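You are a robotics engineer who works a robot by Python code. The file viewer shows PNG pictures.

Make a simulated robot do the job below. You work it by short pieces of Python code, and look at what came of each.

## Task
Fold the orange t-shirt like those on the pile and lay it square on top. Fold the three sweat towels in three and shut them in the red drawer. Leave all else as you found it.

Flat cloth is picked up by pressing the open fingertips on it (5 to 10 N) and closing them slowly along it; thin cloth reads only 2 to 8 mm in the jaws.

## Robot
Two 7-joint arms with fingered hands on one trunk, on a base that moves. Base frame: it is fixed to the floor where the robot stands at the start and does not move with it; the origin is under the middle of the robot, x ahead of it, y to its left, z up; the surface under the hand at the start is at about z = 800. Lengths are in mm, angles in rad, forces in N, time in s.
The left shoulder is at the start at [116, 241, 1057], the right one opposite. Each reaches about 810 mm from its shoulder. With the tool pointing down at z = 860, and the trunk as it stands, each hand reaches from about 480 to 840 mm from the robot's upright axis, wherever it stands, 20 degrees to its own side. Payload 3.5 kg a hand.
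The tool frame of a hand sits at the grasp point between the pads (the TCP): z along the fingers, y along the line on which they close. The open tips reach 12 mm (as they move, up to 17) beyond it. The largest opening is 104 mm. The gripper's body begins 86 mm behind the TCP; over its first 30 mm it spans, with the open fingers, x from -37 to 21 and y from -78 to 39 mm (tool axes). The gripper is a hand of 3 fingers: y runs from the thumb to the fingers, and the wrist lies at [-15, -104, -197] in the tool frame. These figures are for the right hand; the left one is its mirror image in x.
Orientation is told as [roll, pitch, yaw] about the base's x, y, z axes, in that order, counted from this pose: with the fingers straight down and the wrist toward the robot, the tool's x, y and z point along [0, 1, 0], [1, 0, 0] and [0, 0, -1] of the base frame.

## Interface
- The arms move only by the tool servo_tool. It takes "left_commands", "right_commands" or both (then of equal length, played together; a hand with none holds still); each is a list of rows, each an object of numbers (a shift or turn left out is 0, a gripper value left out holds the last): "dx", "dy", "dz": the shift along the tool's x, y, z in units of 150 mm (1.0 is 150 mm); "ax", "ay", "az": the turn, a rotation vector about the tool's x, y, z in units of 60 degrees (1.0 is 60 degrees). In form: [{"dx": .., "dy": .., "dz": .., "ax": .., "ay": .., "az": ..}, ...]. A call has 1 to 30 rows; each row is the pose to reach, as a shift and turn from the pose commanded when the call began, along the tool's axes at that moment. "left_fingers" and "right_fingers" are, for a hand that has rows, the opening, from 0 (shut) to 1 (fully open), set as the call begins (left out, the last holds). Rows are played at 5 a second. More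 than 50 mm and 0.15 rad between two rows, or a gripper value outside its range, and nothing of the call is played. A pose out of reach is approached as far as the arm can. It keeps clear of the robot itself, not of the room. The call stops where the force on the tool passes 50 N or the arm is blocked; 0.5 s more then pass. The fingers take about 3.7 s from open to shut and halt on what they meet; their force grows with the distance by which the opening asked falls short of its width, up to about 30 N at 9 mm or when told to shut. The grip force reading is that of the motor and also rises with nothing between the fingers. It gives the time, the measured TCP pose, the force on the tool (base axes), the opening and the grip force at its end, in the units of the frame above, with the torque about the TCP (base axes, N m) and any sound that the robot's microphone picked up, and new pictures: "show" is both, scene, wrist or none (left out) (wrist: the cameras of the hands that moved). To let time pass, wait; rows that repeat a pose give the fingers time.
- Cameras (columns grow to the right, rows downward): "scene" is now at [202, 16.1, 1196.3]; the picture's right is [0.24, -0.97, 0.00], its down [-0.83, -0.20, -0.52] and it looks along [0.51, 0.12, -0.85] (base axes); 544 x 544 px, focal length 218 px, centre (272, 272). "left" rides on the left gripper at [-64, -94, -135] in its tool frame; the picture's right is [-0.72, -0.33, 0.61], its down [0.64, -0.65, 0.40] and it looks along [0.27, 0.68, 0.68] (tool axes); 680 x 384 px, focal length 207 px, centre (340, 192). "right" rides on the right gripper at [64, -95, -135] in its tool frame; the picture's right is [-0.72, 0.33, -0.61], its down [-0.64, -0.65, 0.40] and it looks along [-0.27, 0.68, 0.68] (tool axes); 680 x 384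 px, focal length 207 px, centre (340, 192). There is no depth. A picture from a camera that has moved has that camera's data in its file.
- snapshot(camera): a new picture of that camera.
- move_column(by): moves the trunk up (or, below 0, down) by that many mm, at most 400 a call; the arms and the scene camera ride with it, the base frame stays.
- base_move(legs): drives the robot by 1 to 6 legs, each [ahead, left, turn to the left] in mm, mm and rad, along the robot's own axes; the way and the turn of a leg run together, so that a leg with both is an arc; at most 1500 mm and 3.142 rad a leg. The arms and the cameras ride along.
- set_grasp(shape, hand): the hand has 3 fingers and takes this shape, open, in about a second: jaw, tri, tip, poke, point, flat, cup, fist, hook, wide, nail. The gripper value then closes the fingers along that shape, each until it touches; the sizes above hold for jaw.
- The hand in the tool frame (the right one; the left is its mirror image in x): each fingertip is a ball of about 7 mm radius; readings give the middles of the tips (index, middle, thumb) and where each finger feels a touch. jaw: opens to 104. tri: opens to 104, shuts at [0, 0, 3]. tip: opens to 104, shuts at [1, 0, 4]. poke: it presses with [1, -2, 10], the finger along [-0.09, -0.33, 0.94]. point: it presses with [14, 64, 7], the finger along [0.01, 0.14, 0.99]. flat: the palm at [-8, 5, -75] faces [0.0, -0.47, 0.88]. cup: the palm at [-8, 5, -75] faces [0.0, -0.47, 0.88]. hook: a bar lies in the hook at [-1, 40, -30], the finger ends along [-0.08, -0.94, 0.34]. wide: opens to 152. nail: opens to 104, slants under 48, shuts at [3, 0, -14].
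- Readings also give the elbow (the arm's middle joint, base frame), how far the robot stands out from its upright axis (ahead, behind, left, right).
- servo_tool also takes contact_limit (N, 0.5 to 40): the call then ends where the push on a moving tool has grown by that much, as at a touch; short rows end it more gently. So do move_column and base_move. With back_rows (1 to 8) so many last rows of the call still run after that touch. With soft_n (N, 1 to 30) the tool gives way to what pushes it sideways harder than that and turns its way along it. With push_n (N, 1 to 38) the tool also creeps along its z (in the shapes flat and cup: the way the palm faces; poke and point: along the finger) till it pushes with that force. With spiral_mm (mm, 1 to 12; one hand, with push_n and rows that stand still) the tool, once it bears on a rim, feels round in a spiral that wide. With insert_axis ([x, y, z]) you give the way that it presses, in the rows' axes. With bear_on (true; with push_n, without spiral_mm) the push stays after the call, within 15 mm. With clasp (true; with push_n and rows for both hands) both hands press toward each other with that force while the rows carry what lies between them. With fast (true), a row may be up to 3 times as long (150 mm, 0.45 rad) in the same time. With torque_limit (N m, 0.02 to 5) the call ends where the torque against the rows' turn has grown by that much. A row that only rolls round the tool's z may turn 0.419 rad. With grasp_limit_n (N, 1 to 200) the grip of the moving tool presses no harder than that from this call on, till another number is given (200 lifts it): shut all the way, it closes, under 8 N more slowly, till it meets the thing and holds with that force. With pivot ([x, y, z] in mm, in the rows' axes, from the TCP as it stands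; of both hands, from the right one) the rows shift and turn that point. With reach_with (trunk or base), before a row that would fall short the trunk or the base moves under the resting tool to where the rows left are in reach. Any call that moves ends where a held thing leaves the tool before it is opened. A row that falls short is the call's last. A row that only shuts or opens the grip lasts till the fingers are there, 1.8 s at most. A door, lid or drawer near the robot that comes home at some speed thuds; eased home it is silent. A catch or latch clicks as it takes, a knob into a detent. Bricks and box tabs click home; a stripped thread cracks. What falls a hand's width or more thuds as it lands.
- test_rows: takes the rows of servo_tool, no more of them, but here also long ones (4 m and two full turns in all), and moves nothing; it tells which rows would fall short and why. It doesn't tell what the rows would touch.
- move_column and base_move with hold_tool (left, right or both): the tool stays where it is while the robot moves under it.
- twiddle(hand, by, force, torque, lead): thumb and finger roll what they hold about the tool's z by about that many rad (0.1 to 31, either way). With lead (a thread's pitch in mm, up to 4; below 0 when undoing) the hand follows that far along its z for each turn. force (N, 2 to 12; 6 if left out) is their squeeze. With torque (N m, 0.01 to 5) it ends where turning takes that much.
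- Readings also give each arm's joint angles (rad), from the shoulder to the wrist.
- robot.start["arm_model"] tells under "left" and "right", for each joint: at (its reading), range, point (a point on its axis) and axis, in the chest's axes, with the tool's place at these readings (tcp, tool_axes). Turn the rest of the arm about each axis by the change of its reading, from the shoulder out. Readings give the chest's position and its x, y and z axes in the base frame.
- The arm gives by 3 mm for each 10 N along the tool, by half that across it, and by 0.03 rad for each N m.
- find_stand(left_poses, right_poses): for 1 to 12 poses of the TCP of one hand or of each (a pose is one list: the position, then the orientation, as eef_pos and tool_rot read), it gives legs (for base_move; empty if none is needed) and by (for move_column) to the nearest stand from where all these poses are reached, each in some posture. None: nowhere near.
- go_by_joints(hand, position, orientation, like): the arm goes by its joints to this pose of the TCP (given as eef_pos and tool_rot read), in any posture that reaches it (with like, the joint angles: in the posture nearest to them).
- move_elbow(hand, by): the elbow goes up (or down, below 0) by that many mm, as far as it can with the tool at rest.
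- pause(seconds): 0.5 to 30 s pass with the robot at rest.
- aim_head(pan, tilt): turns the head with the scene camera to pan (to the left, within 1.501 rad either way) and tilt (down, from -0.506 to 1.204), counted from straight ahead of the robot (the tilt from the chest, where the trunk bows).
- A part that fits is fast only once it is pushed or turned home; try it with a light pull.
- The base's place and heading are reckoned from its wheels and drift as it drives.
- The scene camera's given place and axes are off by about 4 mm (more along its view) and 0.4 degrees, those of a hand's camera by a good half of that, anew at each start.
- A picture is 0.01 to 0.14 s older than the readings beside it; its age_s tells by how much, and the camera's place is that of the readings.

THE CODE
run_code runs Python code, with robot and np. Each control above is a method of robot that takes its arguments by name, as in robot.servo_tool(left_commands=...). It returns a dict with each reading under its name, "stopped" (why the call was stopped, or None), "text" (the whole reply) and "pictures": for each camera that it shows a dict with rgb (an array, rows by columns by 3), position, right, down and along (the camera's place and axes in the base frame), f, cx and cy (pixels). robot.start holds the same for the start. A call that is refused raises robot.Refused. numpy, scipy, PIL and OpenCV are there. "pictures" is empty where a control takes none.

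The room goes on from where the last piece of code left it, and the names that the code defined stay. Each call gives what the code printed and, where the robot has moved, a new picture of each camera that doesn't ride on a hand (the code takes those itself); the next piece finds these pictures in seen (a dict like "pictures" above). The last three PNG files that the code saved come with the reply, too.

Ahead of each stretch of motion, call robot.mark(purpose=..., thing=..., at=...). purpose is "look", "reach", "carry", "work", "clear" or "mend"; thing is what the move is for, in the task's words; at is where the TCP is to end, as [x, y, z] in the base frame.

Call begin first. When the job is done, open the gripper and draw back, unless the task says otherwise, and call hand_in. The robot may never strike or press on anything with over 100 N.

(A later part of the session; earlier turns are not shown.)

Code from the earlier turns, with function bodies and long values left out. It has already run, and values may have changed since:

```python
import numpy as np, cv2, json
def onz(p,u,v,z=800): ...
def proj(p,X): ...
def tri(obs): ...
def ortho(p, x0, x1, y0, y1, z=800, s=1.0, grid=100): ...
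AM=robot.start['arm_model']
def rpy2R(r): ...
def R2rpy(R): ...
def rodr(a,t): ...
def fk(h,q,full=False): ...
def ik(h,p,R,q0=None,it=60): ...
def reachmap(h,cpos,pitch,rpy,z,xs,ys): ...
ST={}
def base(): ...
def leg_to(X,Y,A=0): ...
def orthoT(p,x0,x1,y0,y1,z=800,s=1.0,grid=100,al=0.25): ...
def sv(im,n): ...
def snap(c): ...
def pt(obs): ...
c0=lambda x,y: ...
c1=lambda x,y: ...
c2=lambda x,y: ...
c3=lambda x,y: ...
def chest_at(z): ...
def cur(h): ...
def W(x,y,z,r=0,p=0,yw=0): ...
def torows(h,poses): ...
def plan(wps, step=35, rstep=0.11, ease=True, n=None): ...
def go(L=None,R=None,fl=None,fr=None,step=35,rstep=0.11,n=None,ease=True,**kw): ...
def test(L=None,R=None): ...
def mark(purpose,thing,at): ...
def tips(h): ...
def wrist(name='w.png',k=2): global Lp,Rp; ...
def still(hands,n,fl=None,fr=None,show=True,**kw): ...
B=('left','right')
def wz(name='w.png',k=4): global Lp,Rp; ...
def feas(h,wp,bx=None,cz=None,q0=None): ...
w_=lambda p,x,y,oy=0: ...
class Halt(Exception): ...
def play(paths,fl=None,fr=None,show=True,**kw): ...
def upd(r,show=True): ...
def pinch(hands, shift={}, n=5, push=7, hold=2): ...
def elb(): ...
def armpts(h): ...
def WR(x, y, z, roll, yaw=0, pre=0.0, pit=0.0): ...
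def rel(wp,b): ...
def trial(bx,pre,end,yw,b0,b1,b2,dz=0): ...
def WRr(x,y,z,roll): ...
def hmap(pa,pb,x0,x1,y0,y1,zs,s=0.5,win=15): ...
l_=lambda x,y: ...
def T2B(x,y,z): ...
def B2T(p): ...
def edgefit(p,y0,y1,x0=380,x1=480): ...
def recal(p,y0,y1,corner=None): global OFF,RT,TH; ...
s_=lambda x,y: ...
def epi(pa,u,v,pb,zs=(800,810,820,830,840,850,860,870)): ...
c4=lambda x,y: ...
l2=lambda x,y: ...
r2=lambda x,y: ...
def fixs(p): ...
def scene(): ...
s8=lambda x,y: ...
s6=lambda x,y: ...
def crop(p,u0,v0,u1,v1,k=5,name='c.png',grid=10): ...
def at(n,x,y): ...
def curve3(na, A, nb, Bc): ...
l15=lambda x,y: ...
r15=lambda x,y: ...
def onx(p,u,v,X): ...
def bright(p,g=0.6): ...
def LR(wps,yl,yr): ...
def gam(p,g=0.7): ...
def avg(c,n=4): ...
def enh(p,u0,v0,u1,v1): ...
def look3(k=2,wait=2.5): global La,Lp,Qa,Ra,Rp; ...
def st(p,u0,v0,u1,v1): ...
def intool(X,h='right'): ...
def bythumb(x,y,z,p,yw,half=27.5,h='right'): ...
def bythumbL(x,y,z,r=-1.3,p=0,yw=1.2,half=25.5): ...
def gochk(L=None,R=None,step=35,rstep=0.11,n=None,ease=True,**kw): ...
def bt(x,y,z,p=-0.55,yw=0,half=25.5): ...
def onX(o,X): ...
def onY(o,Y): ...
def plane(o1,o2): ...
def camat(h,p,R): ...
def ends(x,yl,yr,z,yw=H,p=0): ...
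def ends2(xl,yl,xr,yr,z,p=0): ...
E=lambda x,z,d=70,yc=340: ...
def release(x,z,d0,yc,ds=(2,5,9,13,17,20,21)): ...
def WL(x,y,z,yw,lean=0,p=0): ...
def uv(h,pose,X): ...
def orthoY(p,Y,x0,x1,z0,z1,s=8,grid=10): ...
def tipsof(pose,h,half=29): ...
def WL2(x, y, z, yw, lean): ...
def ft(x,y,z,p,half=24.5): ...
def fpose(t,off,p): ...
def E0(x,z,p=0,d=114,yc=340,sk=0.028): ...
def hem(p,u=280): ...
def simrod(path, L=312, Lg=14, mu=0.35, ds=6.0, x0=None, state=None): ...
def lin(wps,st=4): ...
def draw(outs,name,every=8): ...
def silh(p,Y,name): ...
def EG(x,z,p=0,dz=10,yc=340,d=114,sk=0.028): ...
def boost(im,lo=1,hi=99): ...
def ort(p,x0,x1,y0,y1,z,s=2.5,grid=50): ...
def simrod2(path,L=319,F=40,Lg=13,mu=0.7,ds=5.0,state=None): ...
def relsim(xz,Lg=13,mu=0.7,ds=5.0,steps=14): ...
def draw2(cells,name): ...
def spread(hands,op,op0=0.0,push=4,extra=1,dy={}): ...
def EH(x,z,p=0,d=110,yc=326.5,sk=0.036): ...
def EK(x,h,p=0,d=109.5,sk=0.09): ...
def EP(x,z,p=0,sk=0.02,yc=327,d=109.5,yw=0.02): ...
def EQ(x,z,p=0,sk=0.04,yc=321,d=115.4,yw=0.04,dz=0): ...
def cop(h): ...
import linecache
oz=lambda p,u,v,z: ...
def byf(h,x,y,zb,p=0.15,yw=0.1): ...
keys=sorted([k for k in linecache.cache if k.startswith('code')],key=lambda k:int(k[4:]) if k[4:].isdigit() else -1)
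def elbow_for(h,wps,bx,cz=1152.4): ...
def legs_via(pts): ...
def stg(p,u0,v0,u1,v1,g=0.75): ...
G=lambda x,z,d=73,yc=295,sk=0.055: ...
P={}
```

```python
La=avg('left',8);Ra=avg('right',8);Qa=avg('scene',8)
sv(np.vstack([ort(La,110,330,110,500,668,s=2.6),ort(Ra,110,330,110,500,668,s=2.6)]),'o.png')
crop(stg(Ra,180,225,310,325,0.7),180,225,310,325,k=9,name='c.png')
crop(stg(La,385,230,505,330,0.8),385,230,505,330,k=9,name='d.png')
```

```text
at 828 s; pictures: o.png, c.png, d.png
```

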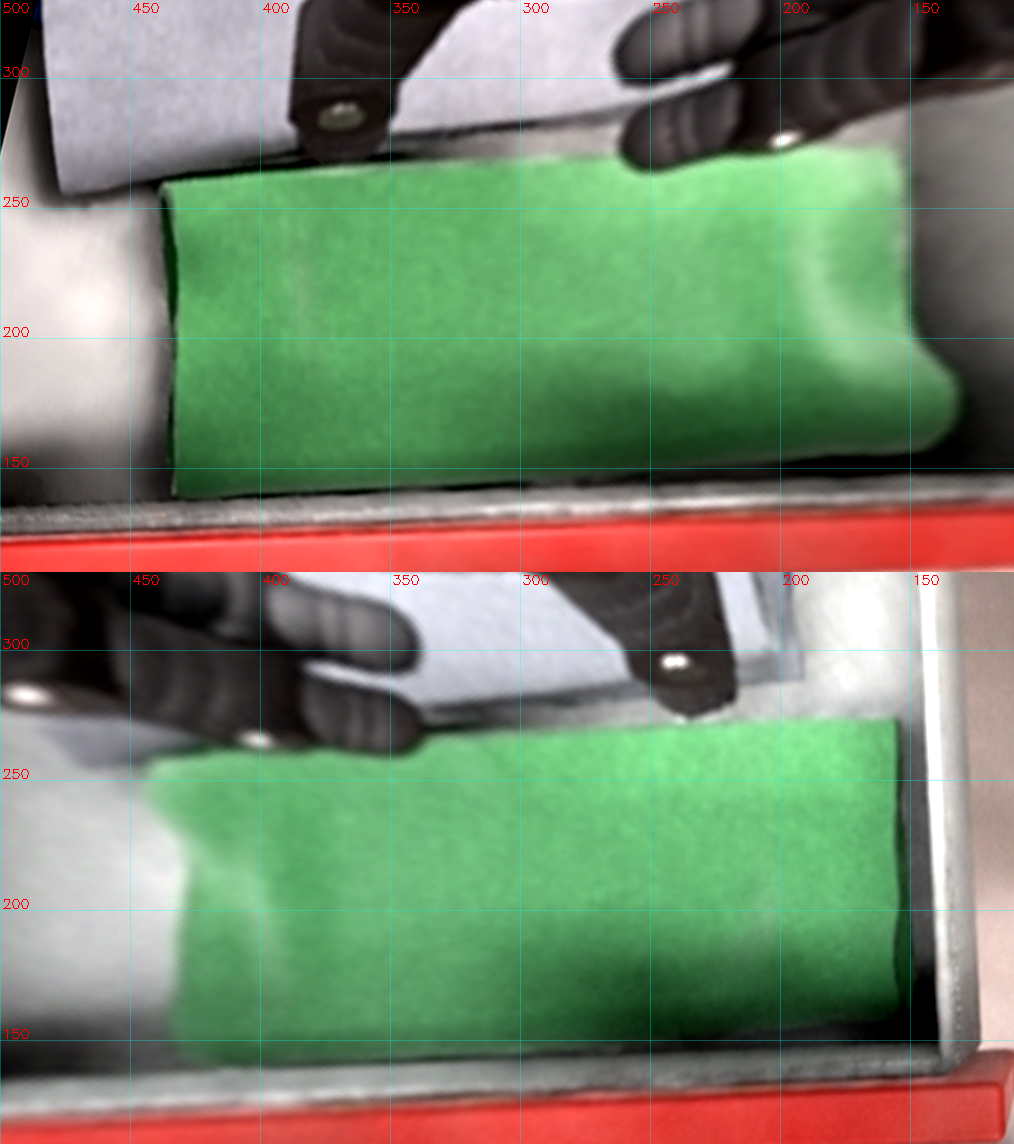

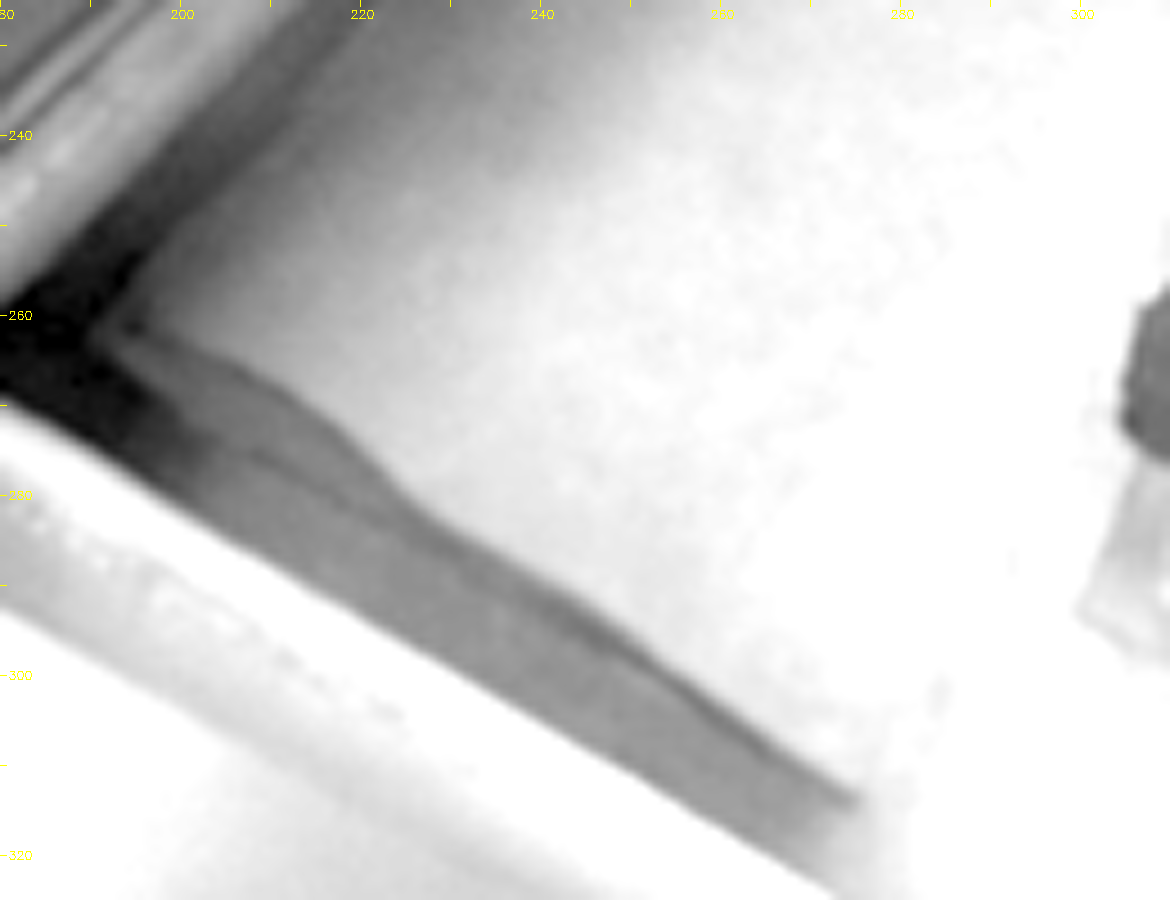

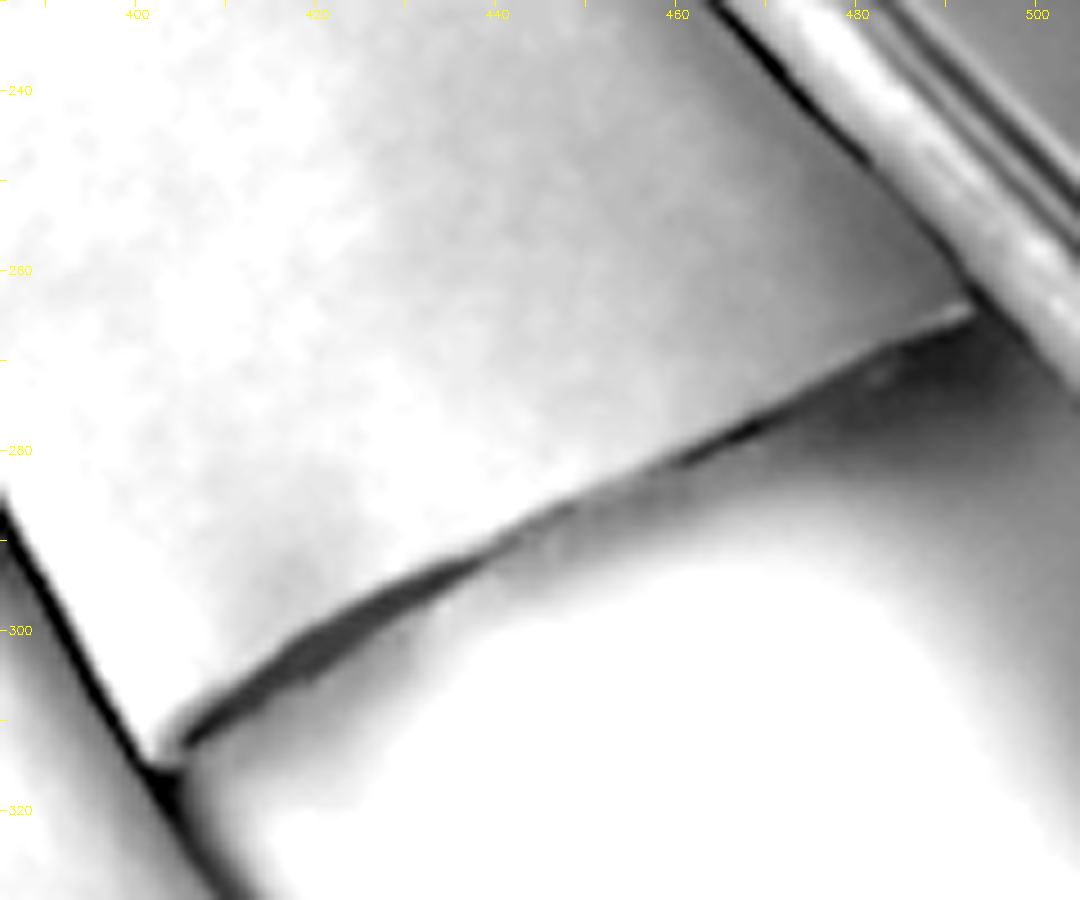

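```python
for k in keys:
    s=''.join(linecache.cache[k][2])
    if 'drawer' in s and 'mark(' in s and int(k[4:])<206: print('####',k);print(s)
sv(np.vstack([ort(La,50,150,220,450,688,s=5,grid=10),ort(Ra,50,150,220,450,688,s=5,grid=10)]),'o.png')
print(AM['left']['range'])
```

```text
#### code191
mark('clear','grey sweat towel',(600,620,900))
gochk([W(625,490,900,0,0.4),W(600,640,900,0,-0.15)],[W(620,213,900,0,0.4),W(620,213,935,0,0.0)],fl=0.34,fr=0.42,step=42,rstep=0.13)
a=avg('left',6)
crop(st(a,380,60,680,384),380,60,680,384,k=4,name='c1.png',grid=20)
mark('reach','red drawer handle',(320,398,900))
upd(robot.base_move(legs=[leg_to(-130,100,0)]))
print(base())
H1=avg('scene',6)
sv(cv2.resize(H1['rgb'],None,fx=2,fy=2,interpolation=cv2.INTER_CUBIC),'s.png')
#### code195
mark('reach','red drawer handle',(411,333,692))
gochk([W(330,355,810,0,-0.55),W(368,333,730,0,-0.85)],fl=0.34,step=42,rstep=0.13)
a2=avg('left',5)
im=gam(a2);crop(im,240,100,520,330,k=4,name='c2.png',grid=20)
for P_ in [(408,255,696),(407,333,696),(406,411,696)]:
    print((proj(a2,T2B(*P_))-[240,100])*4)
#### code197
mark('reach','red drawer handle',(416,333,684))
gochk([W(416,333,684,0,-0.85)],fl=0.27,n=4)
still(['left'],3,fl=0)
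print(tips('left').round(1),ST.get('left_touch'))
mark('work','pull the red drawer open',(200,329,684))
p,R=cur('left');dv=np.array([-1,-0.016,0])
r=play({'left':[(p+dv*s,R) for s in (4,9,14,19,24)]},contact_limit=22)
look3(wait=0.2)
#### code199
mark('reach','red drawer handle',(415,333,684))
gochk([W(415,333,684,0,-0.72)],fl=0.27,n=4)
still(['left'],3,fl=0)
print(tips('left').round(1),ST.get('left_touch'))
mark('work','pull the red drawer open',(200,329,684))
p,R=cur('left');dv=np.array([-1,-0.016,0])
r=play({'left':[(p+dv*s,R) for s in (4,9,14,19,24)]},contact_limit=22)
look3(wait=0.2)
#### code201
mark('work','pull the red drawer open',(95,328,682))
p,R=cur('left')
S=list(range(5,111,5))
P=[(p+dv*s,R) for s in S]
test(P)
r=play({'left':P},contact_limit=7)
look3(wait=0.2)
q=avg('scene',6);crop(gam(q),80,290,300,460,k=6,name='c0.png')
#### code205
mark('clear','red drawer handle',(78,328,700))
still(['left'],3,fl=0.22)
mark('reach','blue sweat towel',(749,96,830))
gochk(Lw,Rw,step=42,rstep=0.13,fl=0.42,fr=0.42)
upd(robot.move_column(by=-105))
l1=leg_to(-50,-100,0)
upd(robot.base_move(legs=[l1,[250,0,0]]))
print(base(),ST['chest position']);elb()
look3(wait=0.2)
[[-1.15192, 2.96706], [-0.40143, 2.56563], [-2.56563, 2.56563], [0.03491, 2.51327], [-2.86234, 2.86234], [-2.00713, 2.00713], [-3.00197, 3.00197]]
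at 828 s; pictures: o.png
```

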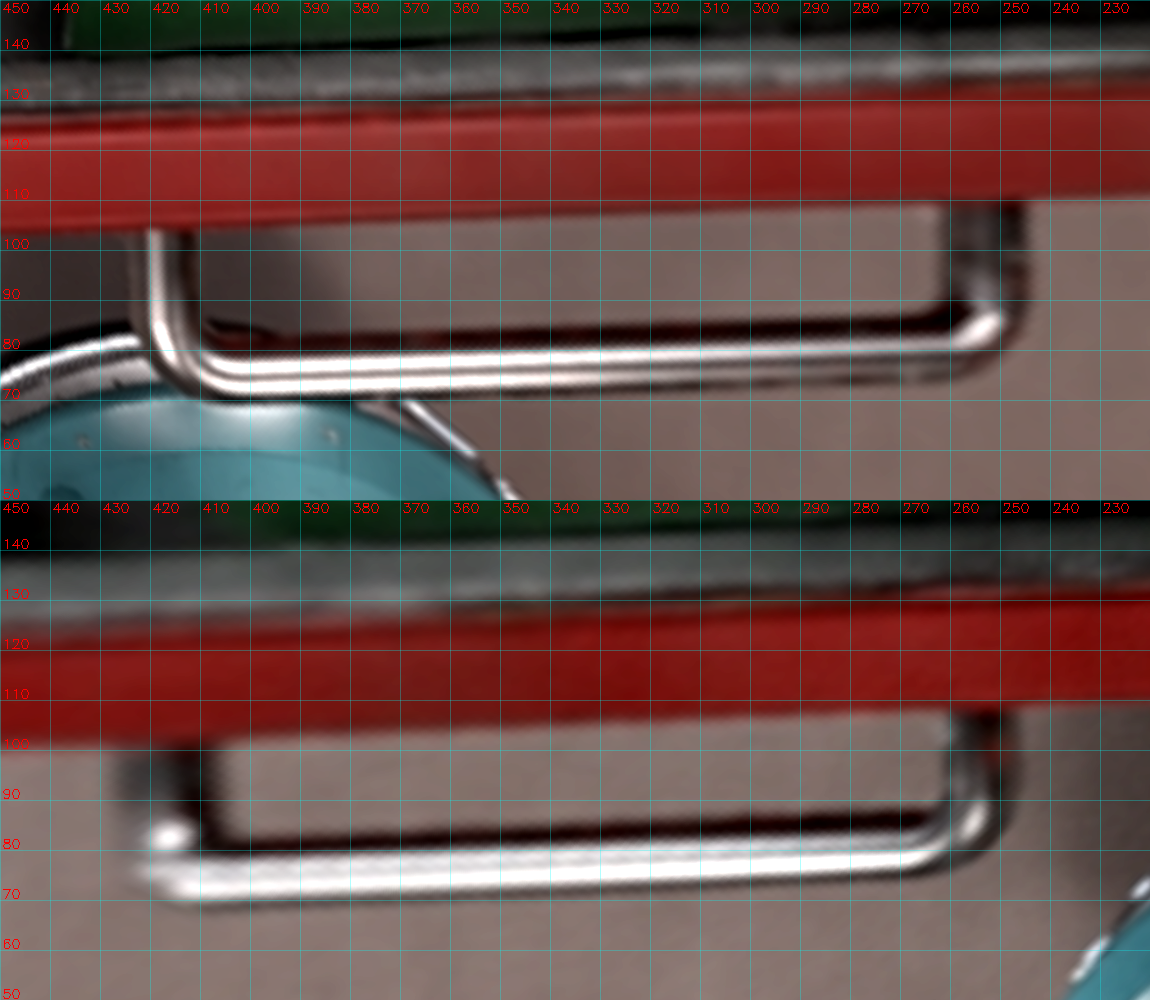

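```python
dv=np.array([1,0.035,0])
for h,y in (('left',365),('right',305)):
  for p in (-0.72,-0.55,-0.4):
    print('==',h,p)
    wps=[W(78+s,y+0.035*s,686,0,p,0.035) for s in (0,100,200,325)]
    elbow_for(h,[W(120,y,800,0,-0.3,(-0.6 if h=='left' else 0.6))]+wps,tuple(base()),ST['chest position'][2])
```

```text
== left -0.72
left err 0 elbow [-108.  725.  936.] wrist [ -2. 467. 958.] [ 0.56  0.78 -1.11  2.34  0.05 -0.99  0.79]
left err 0 elbow [-260.  602.  861.] wrist [-131.  373.  765.] [-0.07  0.34 -1.04  1.74 -1.53 -1.06  1.74]
left err 0 elbow [-199.  584.  851.] wrist [-31. 376. 766.] [ 0.13  0.26 -0.94  1.61 -1.36 -0.91  1.67]
left err 1 elbow [-128.  558.  855.] wrist [ 69. 380. 766.] [ 0.36  0.16 -0.87  1.35 -1.26 -0.78  1.68]
left err 0 elbow [-18. 502. 906.] wrist [194. 384. 766.] [ 0.76 -0.04 -0.88  0.68 -1.39 -0.61  2.04]
== left -0.55
left err 0 elbow [-108.  725.  936.] wrist [ -2. 467. 958.] [ 0.56  0.78 -1.11  2.34  0.05 -0.99  0.79]
left err 0 elbow [-246.  612.  862.] wrist [-115.  373.  800.] [-0.02  0.37 -1.07  1.87 -1.22 -1.09  1.51]
left err 0 elbow [-183.  594.  853.] wrist [-15. 377. 800.] [ 0.19  0.3  -0.96  1.72 -1.01 -0.97  1.42]
left err 0 elbow [-112.  569.  861.] wrist [ 85. 380. 800.] [ 0.42  0.2  -0.89  1.45 -0.87 -0.84  1.39]
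left err 0 elbow [-13. 513. 908.] wrist [210. 385. 800.] [ 0.78 -0.   -0.84  0.82 -0.9  -0.57  1.56]
== left -0.4
left err 0 elbow [-108.  725.  936.] wrist [ -2. 467. 958.] [ 0.56  0.78 -1.11  2.34  0.05 -0.99  0.79]
left err 0 elbow [-226.  619.  861.] wrist [-95. 374. 827.] [ 0.06  0.39 -1.09  1.96 -0.95 -1.18  1.35]
left err 0 elbow [-161.  602.  857.] wrist [  4. 378. 827.] [ 0.27  0.32 -0.99  1.79 -0.73 -1.08  1.26]
left err 1 elbow [-91. 577. 869.] wrist [104. 381. 827.] [ 0.5   0.23 -0.92  1.5  -0.57 -0.94  1.22]
left err 0 elbow [  2. 519. 920.] wrist [230. 385. 827.] [ 0.84  0.02 -0.88  0.84 -0.5  -0.63  1.26]
== right -0.72
right err 0 elbow [-45. -68. 903.] wrist [ -2. 203. 958.] [ 0.64  0.5  -1.26  2.25 -0.11 -1.23  0.9 ]
right err 0 elbow [-177.   19.  847.] wrist [-130.  283.  766.] [ 0.17  0.19 -1.36  1.57 -1.38 -1.33  1.72]
right err 0 elbow [-122.   36.  851.] wrist [-30. 286. 766.] [ 0.35  0.14 -1.25  1.44 -1.24 -1.18  1.71]
right err 1 elbow [-63.  65. 869.] wrist [ 70. 289. 766.] [ 0.55  0.04 -1.17  1.16 -1.14 -1.01  1.78]
right err 6 elbow [ 14. 181. 956.] wrist [192. 290. 771.] [ 0.95 -0.34 -1.19  0.14 -1.33 -0.7   2.36]
== right -0.55
right err 0 elbow [-45. -68. 903.] wrist [ -2. 203. 958.] [ 0.64  0.5  -1.26  2.25 -0.11 -1.23  0.9 ]
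right err 0 elbow [-167.   13.  848.] wrist [-114.  283.  800.] [ 0.2   0.21 -1.34  1.7  -1.14 -1.34  1.56]
right err 0 elbow [-111.   30.  854.] wrist [-14. 286. 800.] [ 0.38  0.16 -1.22  1.56 -0.97 -1.19  1.52]
right err 1 elbow [-53.  58. 873.] wrist [ 86. 290. 800.] [ 0.58  0.07 -1.14  1.28 -0.85 -1.01  1.54]
right err 0 elbow [ 23. 148. 946.] wrist [211. 294. 800.] [ 0.94 -0.23 -1.1   0.44 -0.92 -0.64  1.86]
== right -0.4
right err 0 elbow [-45. -68. 903.] wrist [ -2. 203. 958.] [ 0.64  0.5  -1.26  2.25 -0.11 -1.23  0.9 ]
right err 0 elbow [-154.   11.  849.] wrist [-95. 284. 827.] [ 0.24  0.22 -1.32  1.79 -0.92 -1.38  1.43]
right err 0 elbow [-97.  28. 857.] wrist [  5. 287. 827.] [ 0.43  0.16 -1.2   1.62 -0.74 -1.23  1.38]
right err 1 elbow [-40.  57. 879.] wrist [105. 290. 827.] [ 0.62  0.07 -1.11  1.33 -0.6  -1.05  1.36]
right err 0 elbow [ 33. 142. 953.] wrist [230. 295. 827.] [ 0.97 -0.21 -1.04  0.51 -0.58 -0.63  1.51]
at 828 s; pictures: none, as the robot has not moved
```

```python
pit=-0.58
Lw=[W(135,388,822,0,-0.2,-0.75),W(62,372,775,0,-0.5,-0.12),W(58,365,717,0,pit,0.035)]
Rw=[W(215,160,850,0,0,1.45),W(195,115,870,0,0,1.25),W(185,100,875,0,0,1.15)]
P=plan({'left':Lw,'right':Rw},40,0.13)
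print(len(P['left']));test(P['left'],P['right'])
g=W(79.5,365,684.6,0,pit,0.035)
test(P['left'][1::2]+[P['left'][-1],g]+[(g[0]+dv*s,g[1]) for s in range(40,341,30)])
t_=np.array(ST['left_fingertips'])
print([((p+(R@t_.T).T)[:,[0,2]].round().astype(int).tolist()) for p,R in P['left']])
```

```text
15
left hand would fall short: row 12, 13, 14, 15 (row 12: the arm would meet the robot's body; short by 3.0 mm and 0.017 rad; another posture of the arm reaches the last pose; with reach_with the robot looks for a place from which the rows are in reach)
left fingertips at the last pose, as now bent (base frame): [[201.0, 299.0, 729.0], [208.0, 315.0, 730.0], [157.0, 322.0, 698.0]]
right fingertips at the last pose, as now bent (base frame): [[213.0, 45.0, 871.0], [225.0, 33.0, 871.0], [175.0, 0.0, 872.0]]
left hand would fall short: row 6, 7, 8 (row 6: the arm would meet the robot's body; short by 3.0 mm and 0.017 rad; another posture of the arm reaches the last pose; with reach_with the robot looks for a place from which the rows are in reach)
left fingertips at the last pose, as now bent (base frame): [[540.0, 173.0, 696.0], [547.0, 189.0, 697.0], [495.0, 196.0, 665.0]]
[[[209, 812], [226, 812], [209, 812]], [[202, 815], [219, 815], [196, 814]], [[193, 818], [209, 818], [180, 815]], [[183, 820], [199, 820], [163, 815]], [[174, 821], [188, 822], [147, 815]], [[164, 823], [177, 823], [131, 814]], [[154, 824], [166, 824], [116, 814]], [[142, 824], [153, 824], [100, 811]], [[128, 821], [137, 821], [82, 804]], [[114, 814], [121, 815], [66, 795]], [[101, 805], [107, 806], [51, 783]], [[92, 794], [96, 794], [41, 768]], [[87, 776], [89, 776], [36, 748]], [[85, 745], [86, 746], [35, 715]], [[85, 730], [85, 730], [35, 699]]]
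at 828 s; pictures: scene
```

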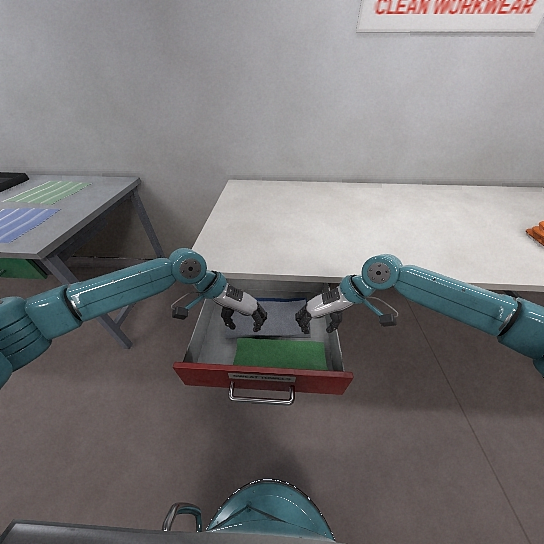

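```python
for pit,y in [(-0.45,380),(-0.38,380),(-0.3,380)]:
    Lw=[W(135,392,822,0,-0.15,-0.75),W(75,384,780,0,pit*0.85,-0.12),W(66,y,722,0,pit,0.035)]
    P=plan({'left':Lw,'right':Rw},40,0.13)
    g=W(78.3,y,684.4,0,pit,0.035)
    print('==',pit);test(P['left'][1::2]+[P['left'][-1],g]+[(g[0]+dv*s,g[1]) for s in range(40,341,30)])
sv(np.vstack([ort(Qa,380,480,150,600,800,s=2.5,grid=20),ort(La,380,480,150,600,800,s=2.5,grid=20),ort(Ra,380,480,150,600,800,s=2.5,grid=20)]),'o.png')
```

```text
== -0.45
every row is in reach
left fingertips at the last pose, as now bent (base frame): [[546.0, 187.0, 692.0], [553.0, 203.0, 693.0], [498.0, 211.0, 668.0]]
== -0.38
every row is in reach
left fingertips at the last pose, as now bent (base frame): [[547.0, 187.0, 690.0], [553.0, 202.0, 691.0], [497.0, 212.0, 670.0]]
== -0.3
every row is in reach
left fingertips at the last pose, as now bent (base frame): [[547.0, 187.0, 688.0], [554.0, 202.0, 688.0], [496.0, 212.0, 672.0]]
at 828 s; pictures: scene, o.png
```

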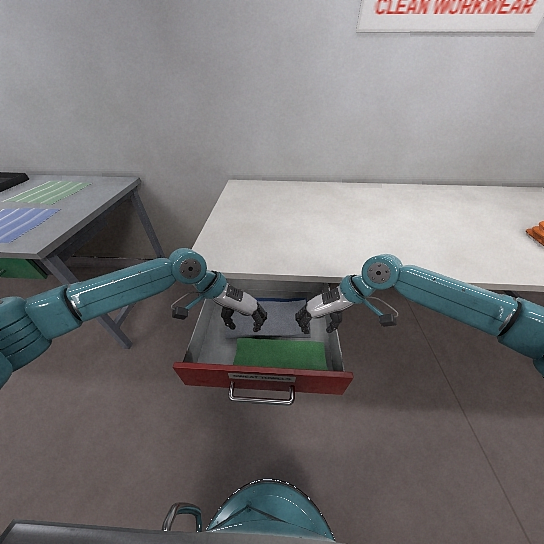

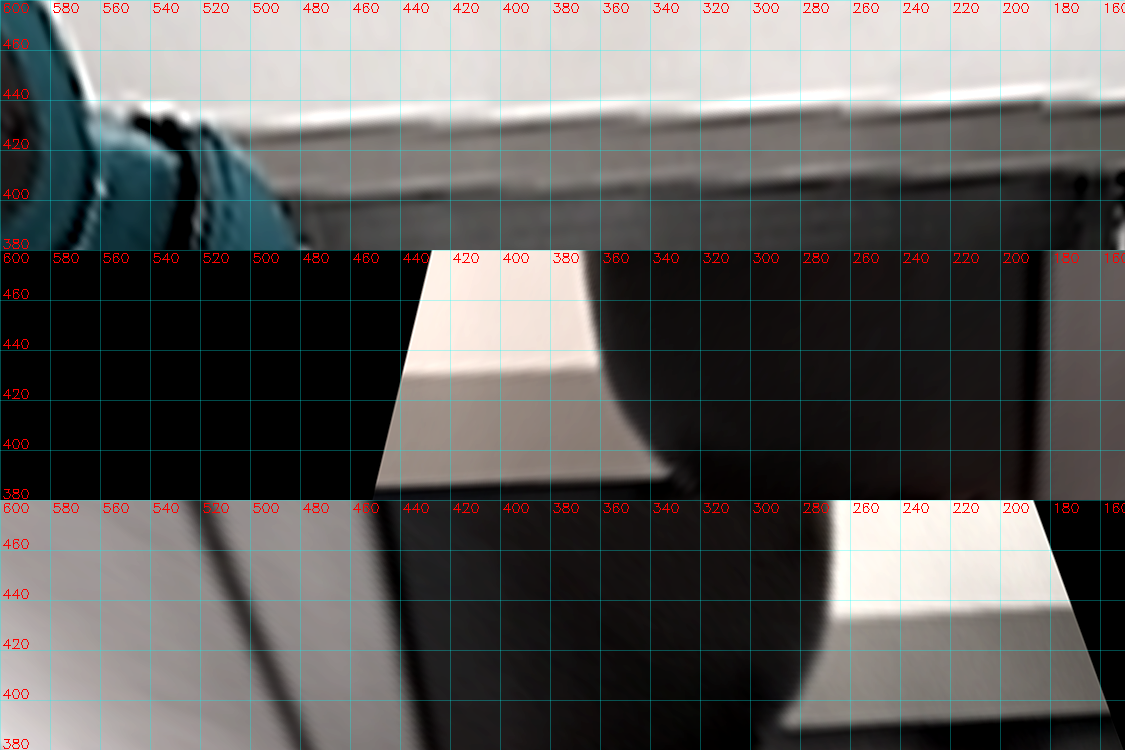

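```python
pit,y=-0.45,380
mark('reach','red drawer handle',(78.5,380,684.4))
Lw=[W(135,392,822,0,-0.15,-0.75),W(75,384,780,0,pit*0.85,-0.12),W(66,y,722,0,pit,0.035),W(78.5,y,684.4,0,pit,0.035)]
Rw=[W(215,160,850,0,0,1.45),W(198,120,868,0,0,1.28),W(188,104,874,0,0,1.18),W(185,100,875,0,0,1.15)]
gochk(Lw,Rw,step=36,rstep=0.13,fl=0.27,fr=0.43)
print(tips('left').round(1))
look3(wait=0.1)
```

```text
t 832.1 | l [ 78.  380.4 684.3] [ 0.   -0.45  0.04] F[0.1, 0.4, 0.1] gap 27.4 gf 0 | r [185.5 100.3 875.3] [ 0.   -0.    1.15] F[0.6, 0.6, 0.0] gap 43.9 gf 0 {'stops so far': 1}
[[ 99.6 375.4 689.5]
 [ 98.  392.5 691. ]
 [ 60.  379.6 671.7]]
at 832 s; pictures: scene, w.png
```

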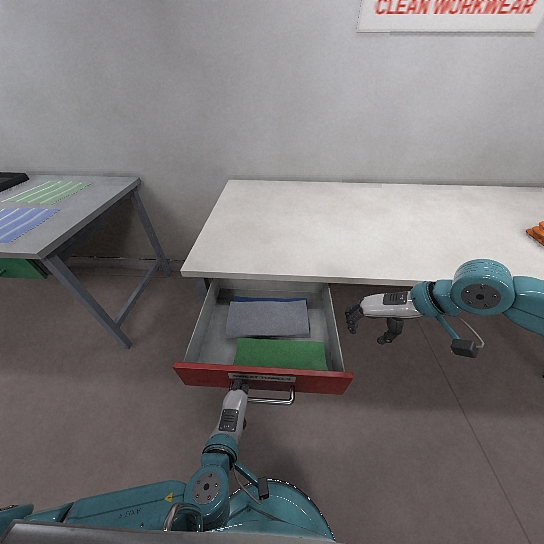

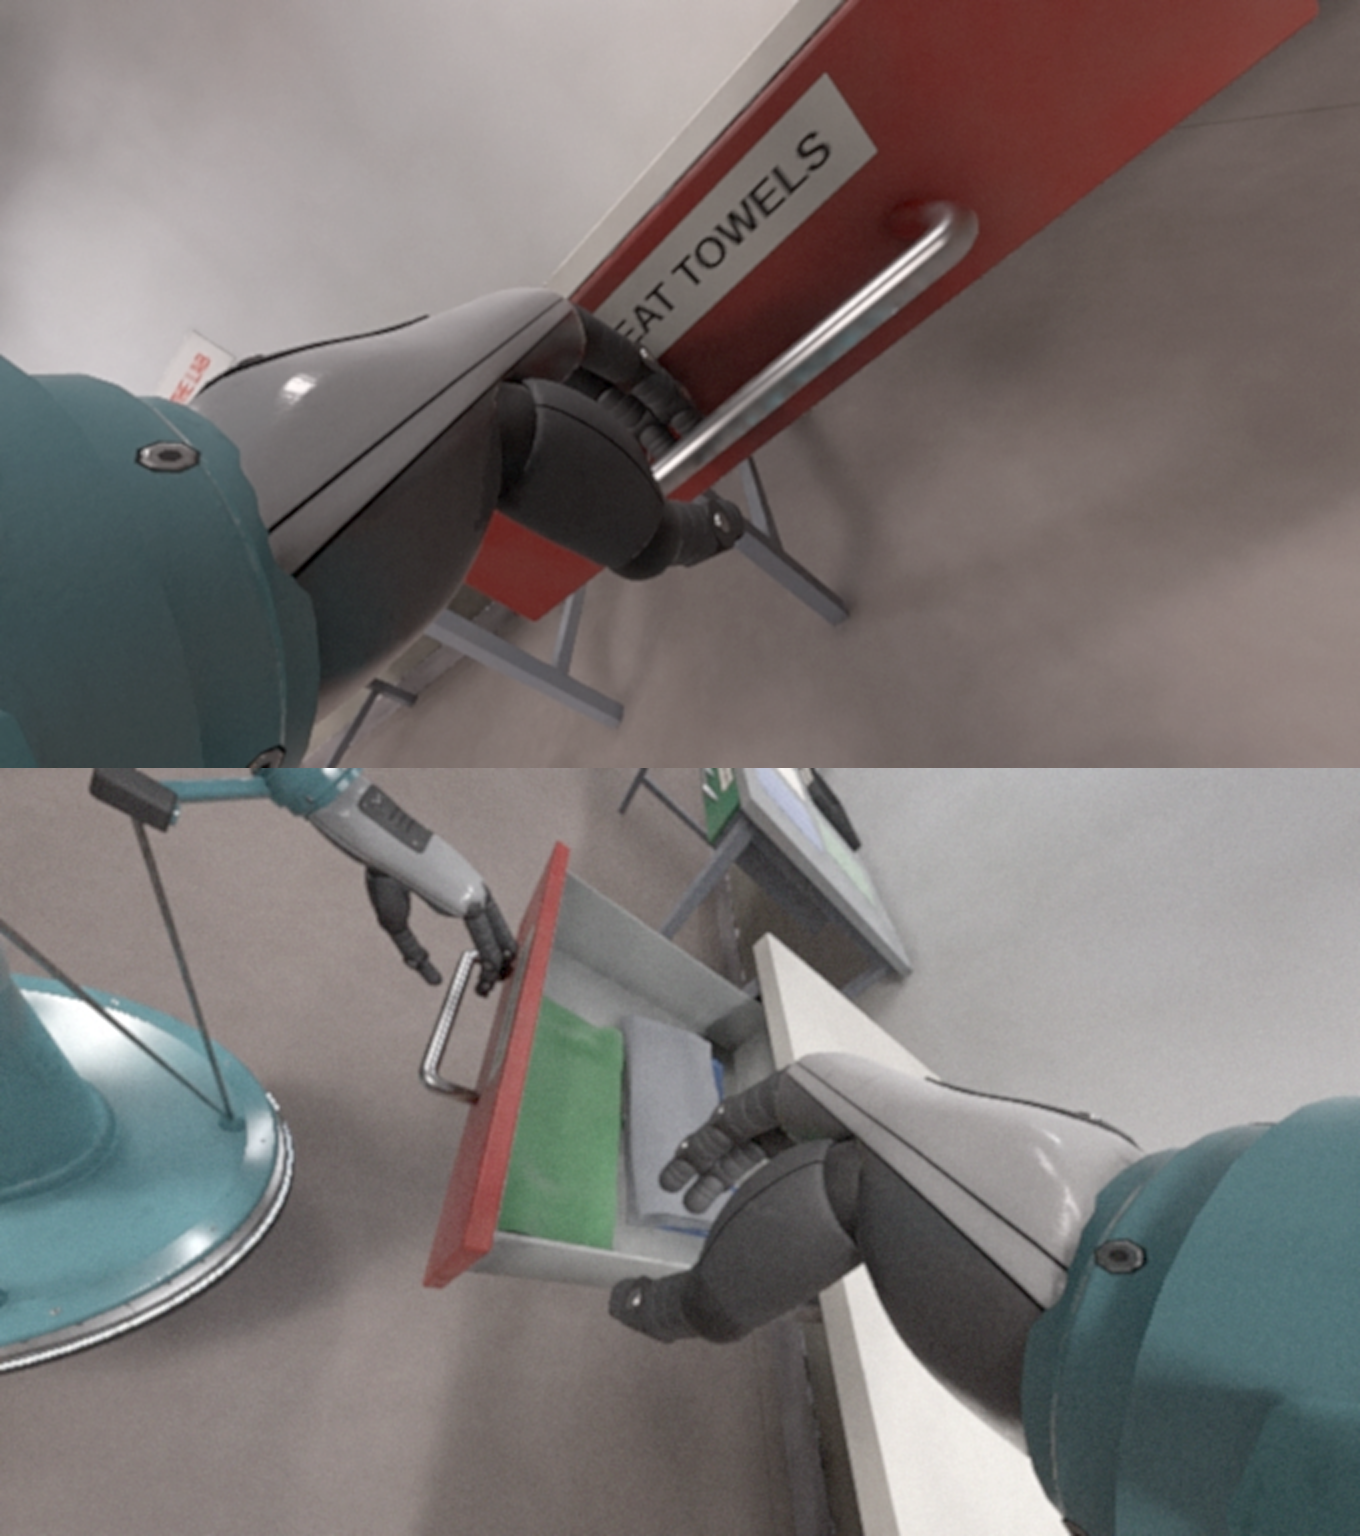

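```python
Qa=avg('scene',10);Ra=avg('right',8)
crop(gam(Qa,0.75),195,275,350,385,k=8,name='c.png',grid=20)
crop(gam(Ra,0.75),235,100,385,255,k=7,name='d.png',grid=20)
```

```text
at 832 s; pictures: c.png, d.png
```

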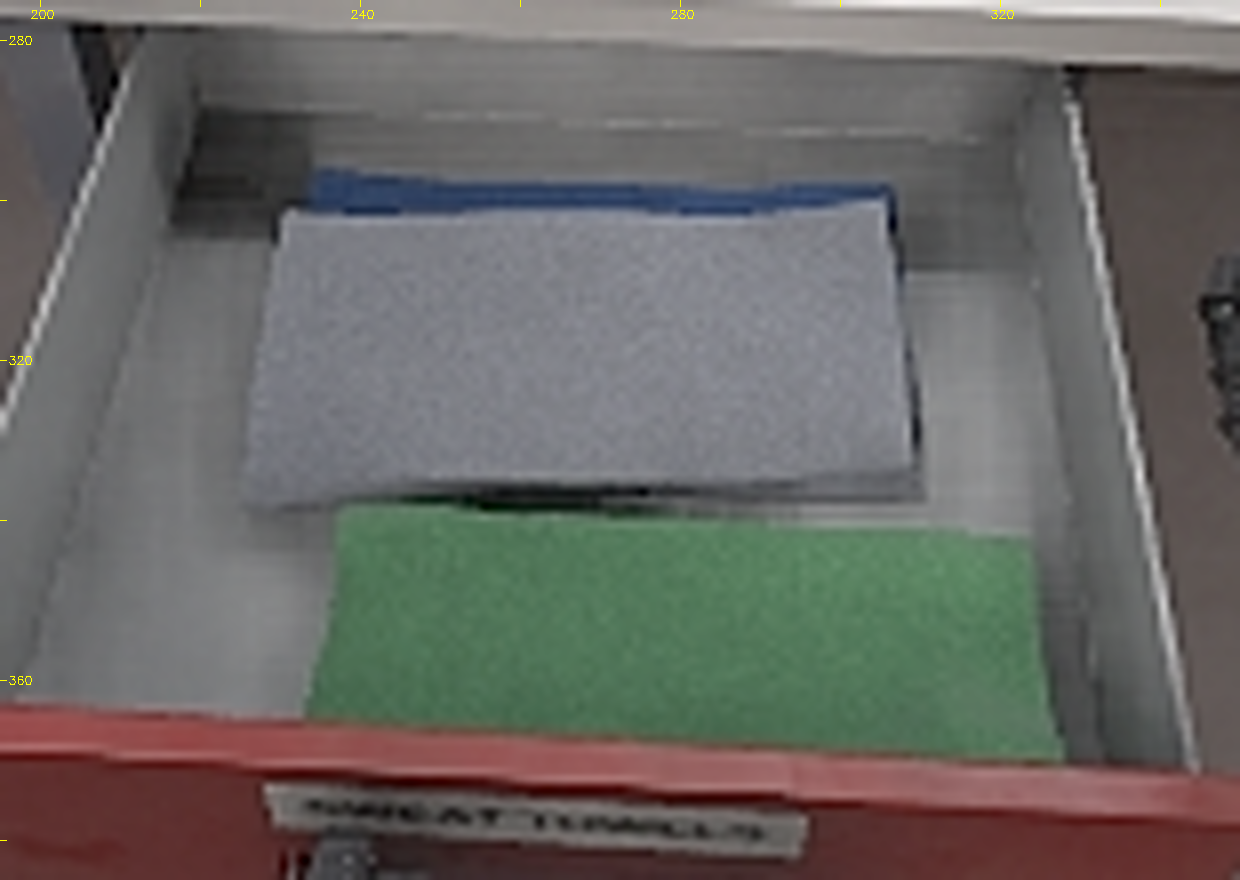

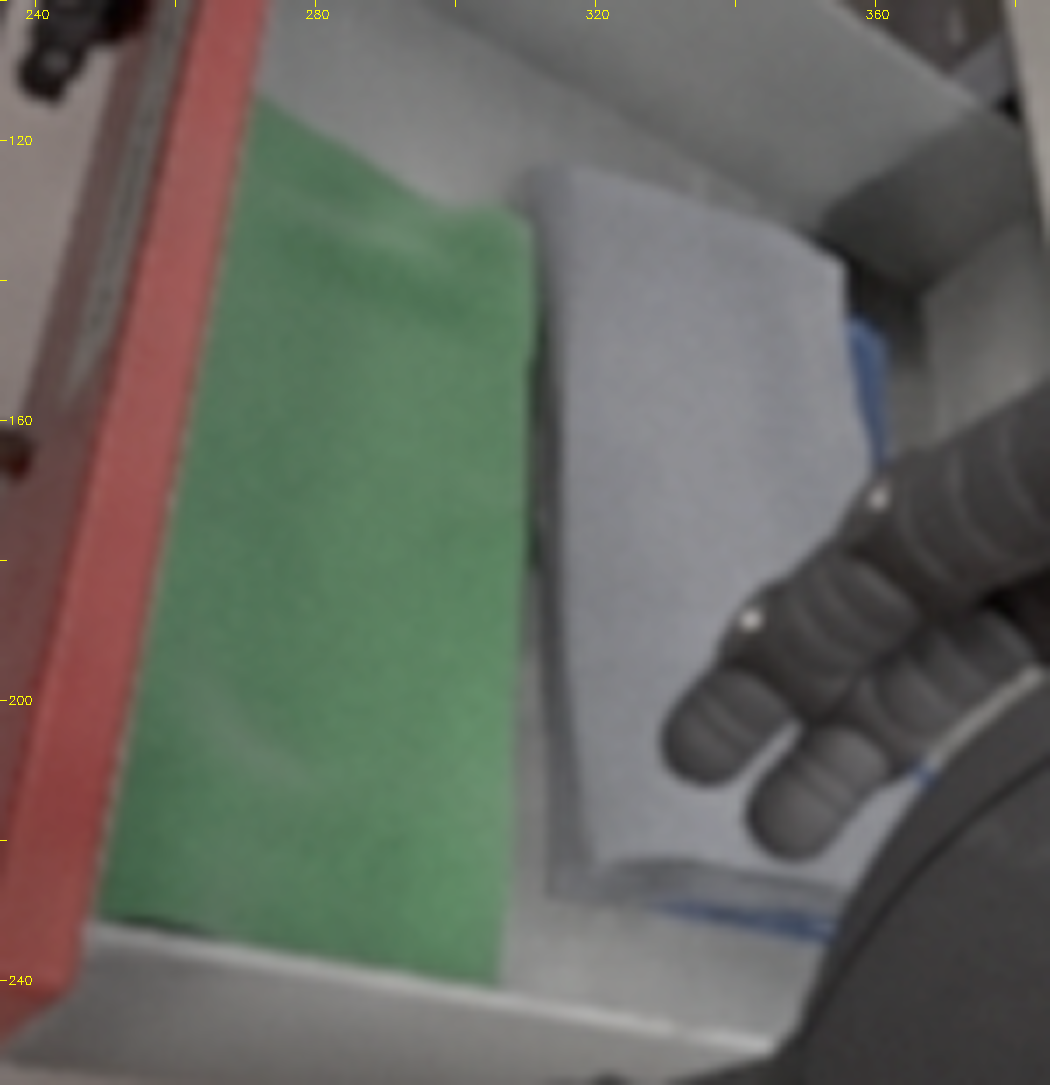

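```python
mark('work','shut the red drawer',(399,391,684.4))
still(['left'],3,fl=0)
print(tips('left').round(1))
p,R=cur('left');p0_=p.copy();dv=np.array([1,0.035,0]);dv/=np.linalg.norm(dv)
S=np.cumsum([3,7,12,16,19,20,20,20,20,20,20,20,20,19,17,14,11,8,6])
print(S[-1])
r=play({'left':[(p+dv*s,R) for s in S]},soft_n=6)
print({k:v for k,v in r.items() if 'sound' in k or 'hear' in k})
p,R=cur('left')
r=play({'left':[(p+dv*s,R) for s in range(4,45,4)]},contact_limit=8)
print('travel',(cur('left')[0]-p0_).round(1));print(r['text'][:1500])
look3(wait=0.1)
```

```text
t 834.4 | l [ 78.  382.6 678.1] [ 0.   -0.44  0.04] F[1.7, 2.1, -11.3] gap 4.6 gf 30 | r [185.7 100.8 875.3] [0.   0.   1.15] F[0.3, 0.7, 0.2] gap 43.9 gf 0 {'left_touch': [[-9.1, 10.5, -5.9], [10.3, 9.1, -5.5], [-1.9, 1.4, -7.4]], 'stops so far': 1}
[[ 86.  373.9 679.8]
 [ 83.4 394.2 679.6]
 [ 78.3 381.  678.2]]
292
t 838.6 | l [369.7 392.1 671.9] [ 0.   -0.41  0.04] F[-3.0, 0.5, -0.5] gap 3.7 gf 30 | r [185.3 100.1 875. ] [0.   0.   1.15] F[0.4, 0.5, 0.1] gap 43.9 gf 0 {'left_touch': [[-12.2, 14.0, -15.8], None, [-0.9, 3.0, -6.2]], 'stops so far': 1}
{}
t 841.5 | STOPPED: stopped in row 11 (left hand): the force on the tool changed by as much as was asked; the commanded pose now lies on the row's line, as far along as the tool got | l [406.9 393.2 669.8] [ 0.   -0.41  0.04] F[-3.9, 1.6, -0.3] gap 3.5 gf 30 | r [185.2 100.1 875.2] [ 0.   -0.    1.15] F[0.0, 0.4, 0.2] gap 43.9 gf 0 {'left_touch': [[-11.6, 12.5, -18.1], None, [-1.1, 0.2, -19.9]], 'heard': 'thud', 'stops so far': 1, 'stopped in row 11 (left hand)': "the force on the tool changed by as much as was asked; the commanded pose now lies on the row's line, as far along as the tool got"}
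travel [328.9  10.6  -8.3]
time_s: 841.5
left_eef_pos: [512.3, 208.6, 669.8]
left_tool_rot: [0.002, -0.41, -0.344]
left_ft_force: [-3.9, 1.6, -0.3]
left_wrist_torque: [-0.03, -0.11, 0.04]
left_finger_gap: 3.5
left_finger_force: 30.0
left_shape: jaw
left_fingertips: [[-8.9, 6.3, 2.9], [8.8, 3.3, 0.0], [0.3, 3.9, -0.7]]
left_touch: [[-11.6, 12.5, -18.1], -, [-1.1, 0.2, -19.9]]
left_joint angles: [0.869, 0.052, -1.012, 0.764, -0.52, -0.59, 1.433]
left_elbow: [196.0, 481.0, 926.0]
right_eef_pos: [196.4, 20.8, 875.2]
right_tool_rot: [0.002, -0.002, 0.766]
right_ft_force: [0.0, 0.4, 0.2]
right_wrist_torque: [-0.06, -0.01, -0.03]
right_finger_gap: 43.9
right_finger_force: 0.2
right_shape: jaw
right_fingertips: [[5.6, 28.8, 3.4], [-11.0, 29.0, 4.7], [-0.3, -30.5, 3.1]]
right_joint angles: [1.328, 1.148, -1.344, 2.079, 1.503, -0.883, -0.255]
right_elbow: [-117.0, -189.0, 1094.0]
left joints allow a turn about the tool's z of: [1.047, -0.524]
trunk travel left (down, up): [-246.0, 508.0]
robot x, y, heading: [-155.2, 361.1, -0.347]
stands out: [710.0, 240.0, 310.0, 570.0]
chest position: [-94.8, 339.2, 1152.1]
chest axes: [[0.926, -0.3349, -0.1744], [0.3402, 0.9404, 0.0], [0.164, -0.0593, 0.9847]]
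head pan, tilt: [0.052, 0.75]
heard: thud
stops so far: 1
stopped in row 11 (left hand): the force on the tool changed by as much as was asked; the commanded pose now lies on the row's line, as far along as the tool got
at 842 s; pictures: scene, w.png
```

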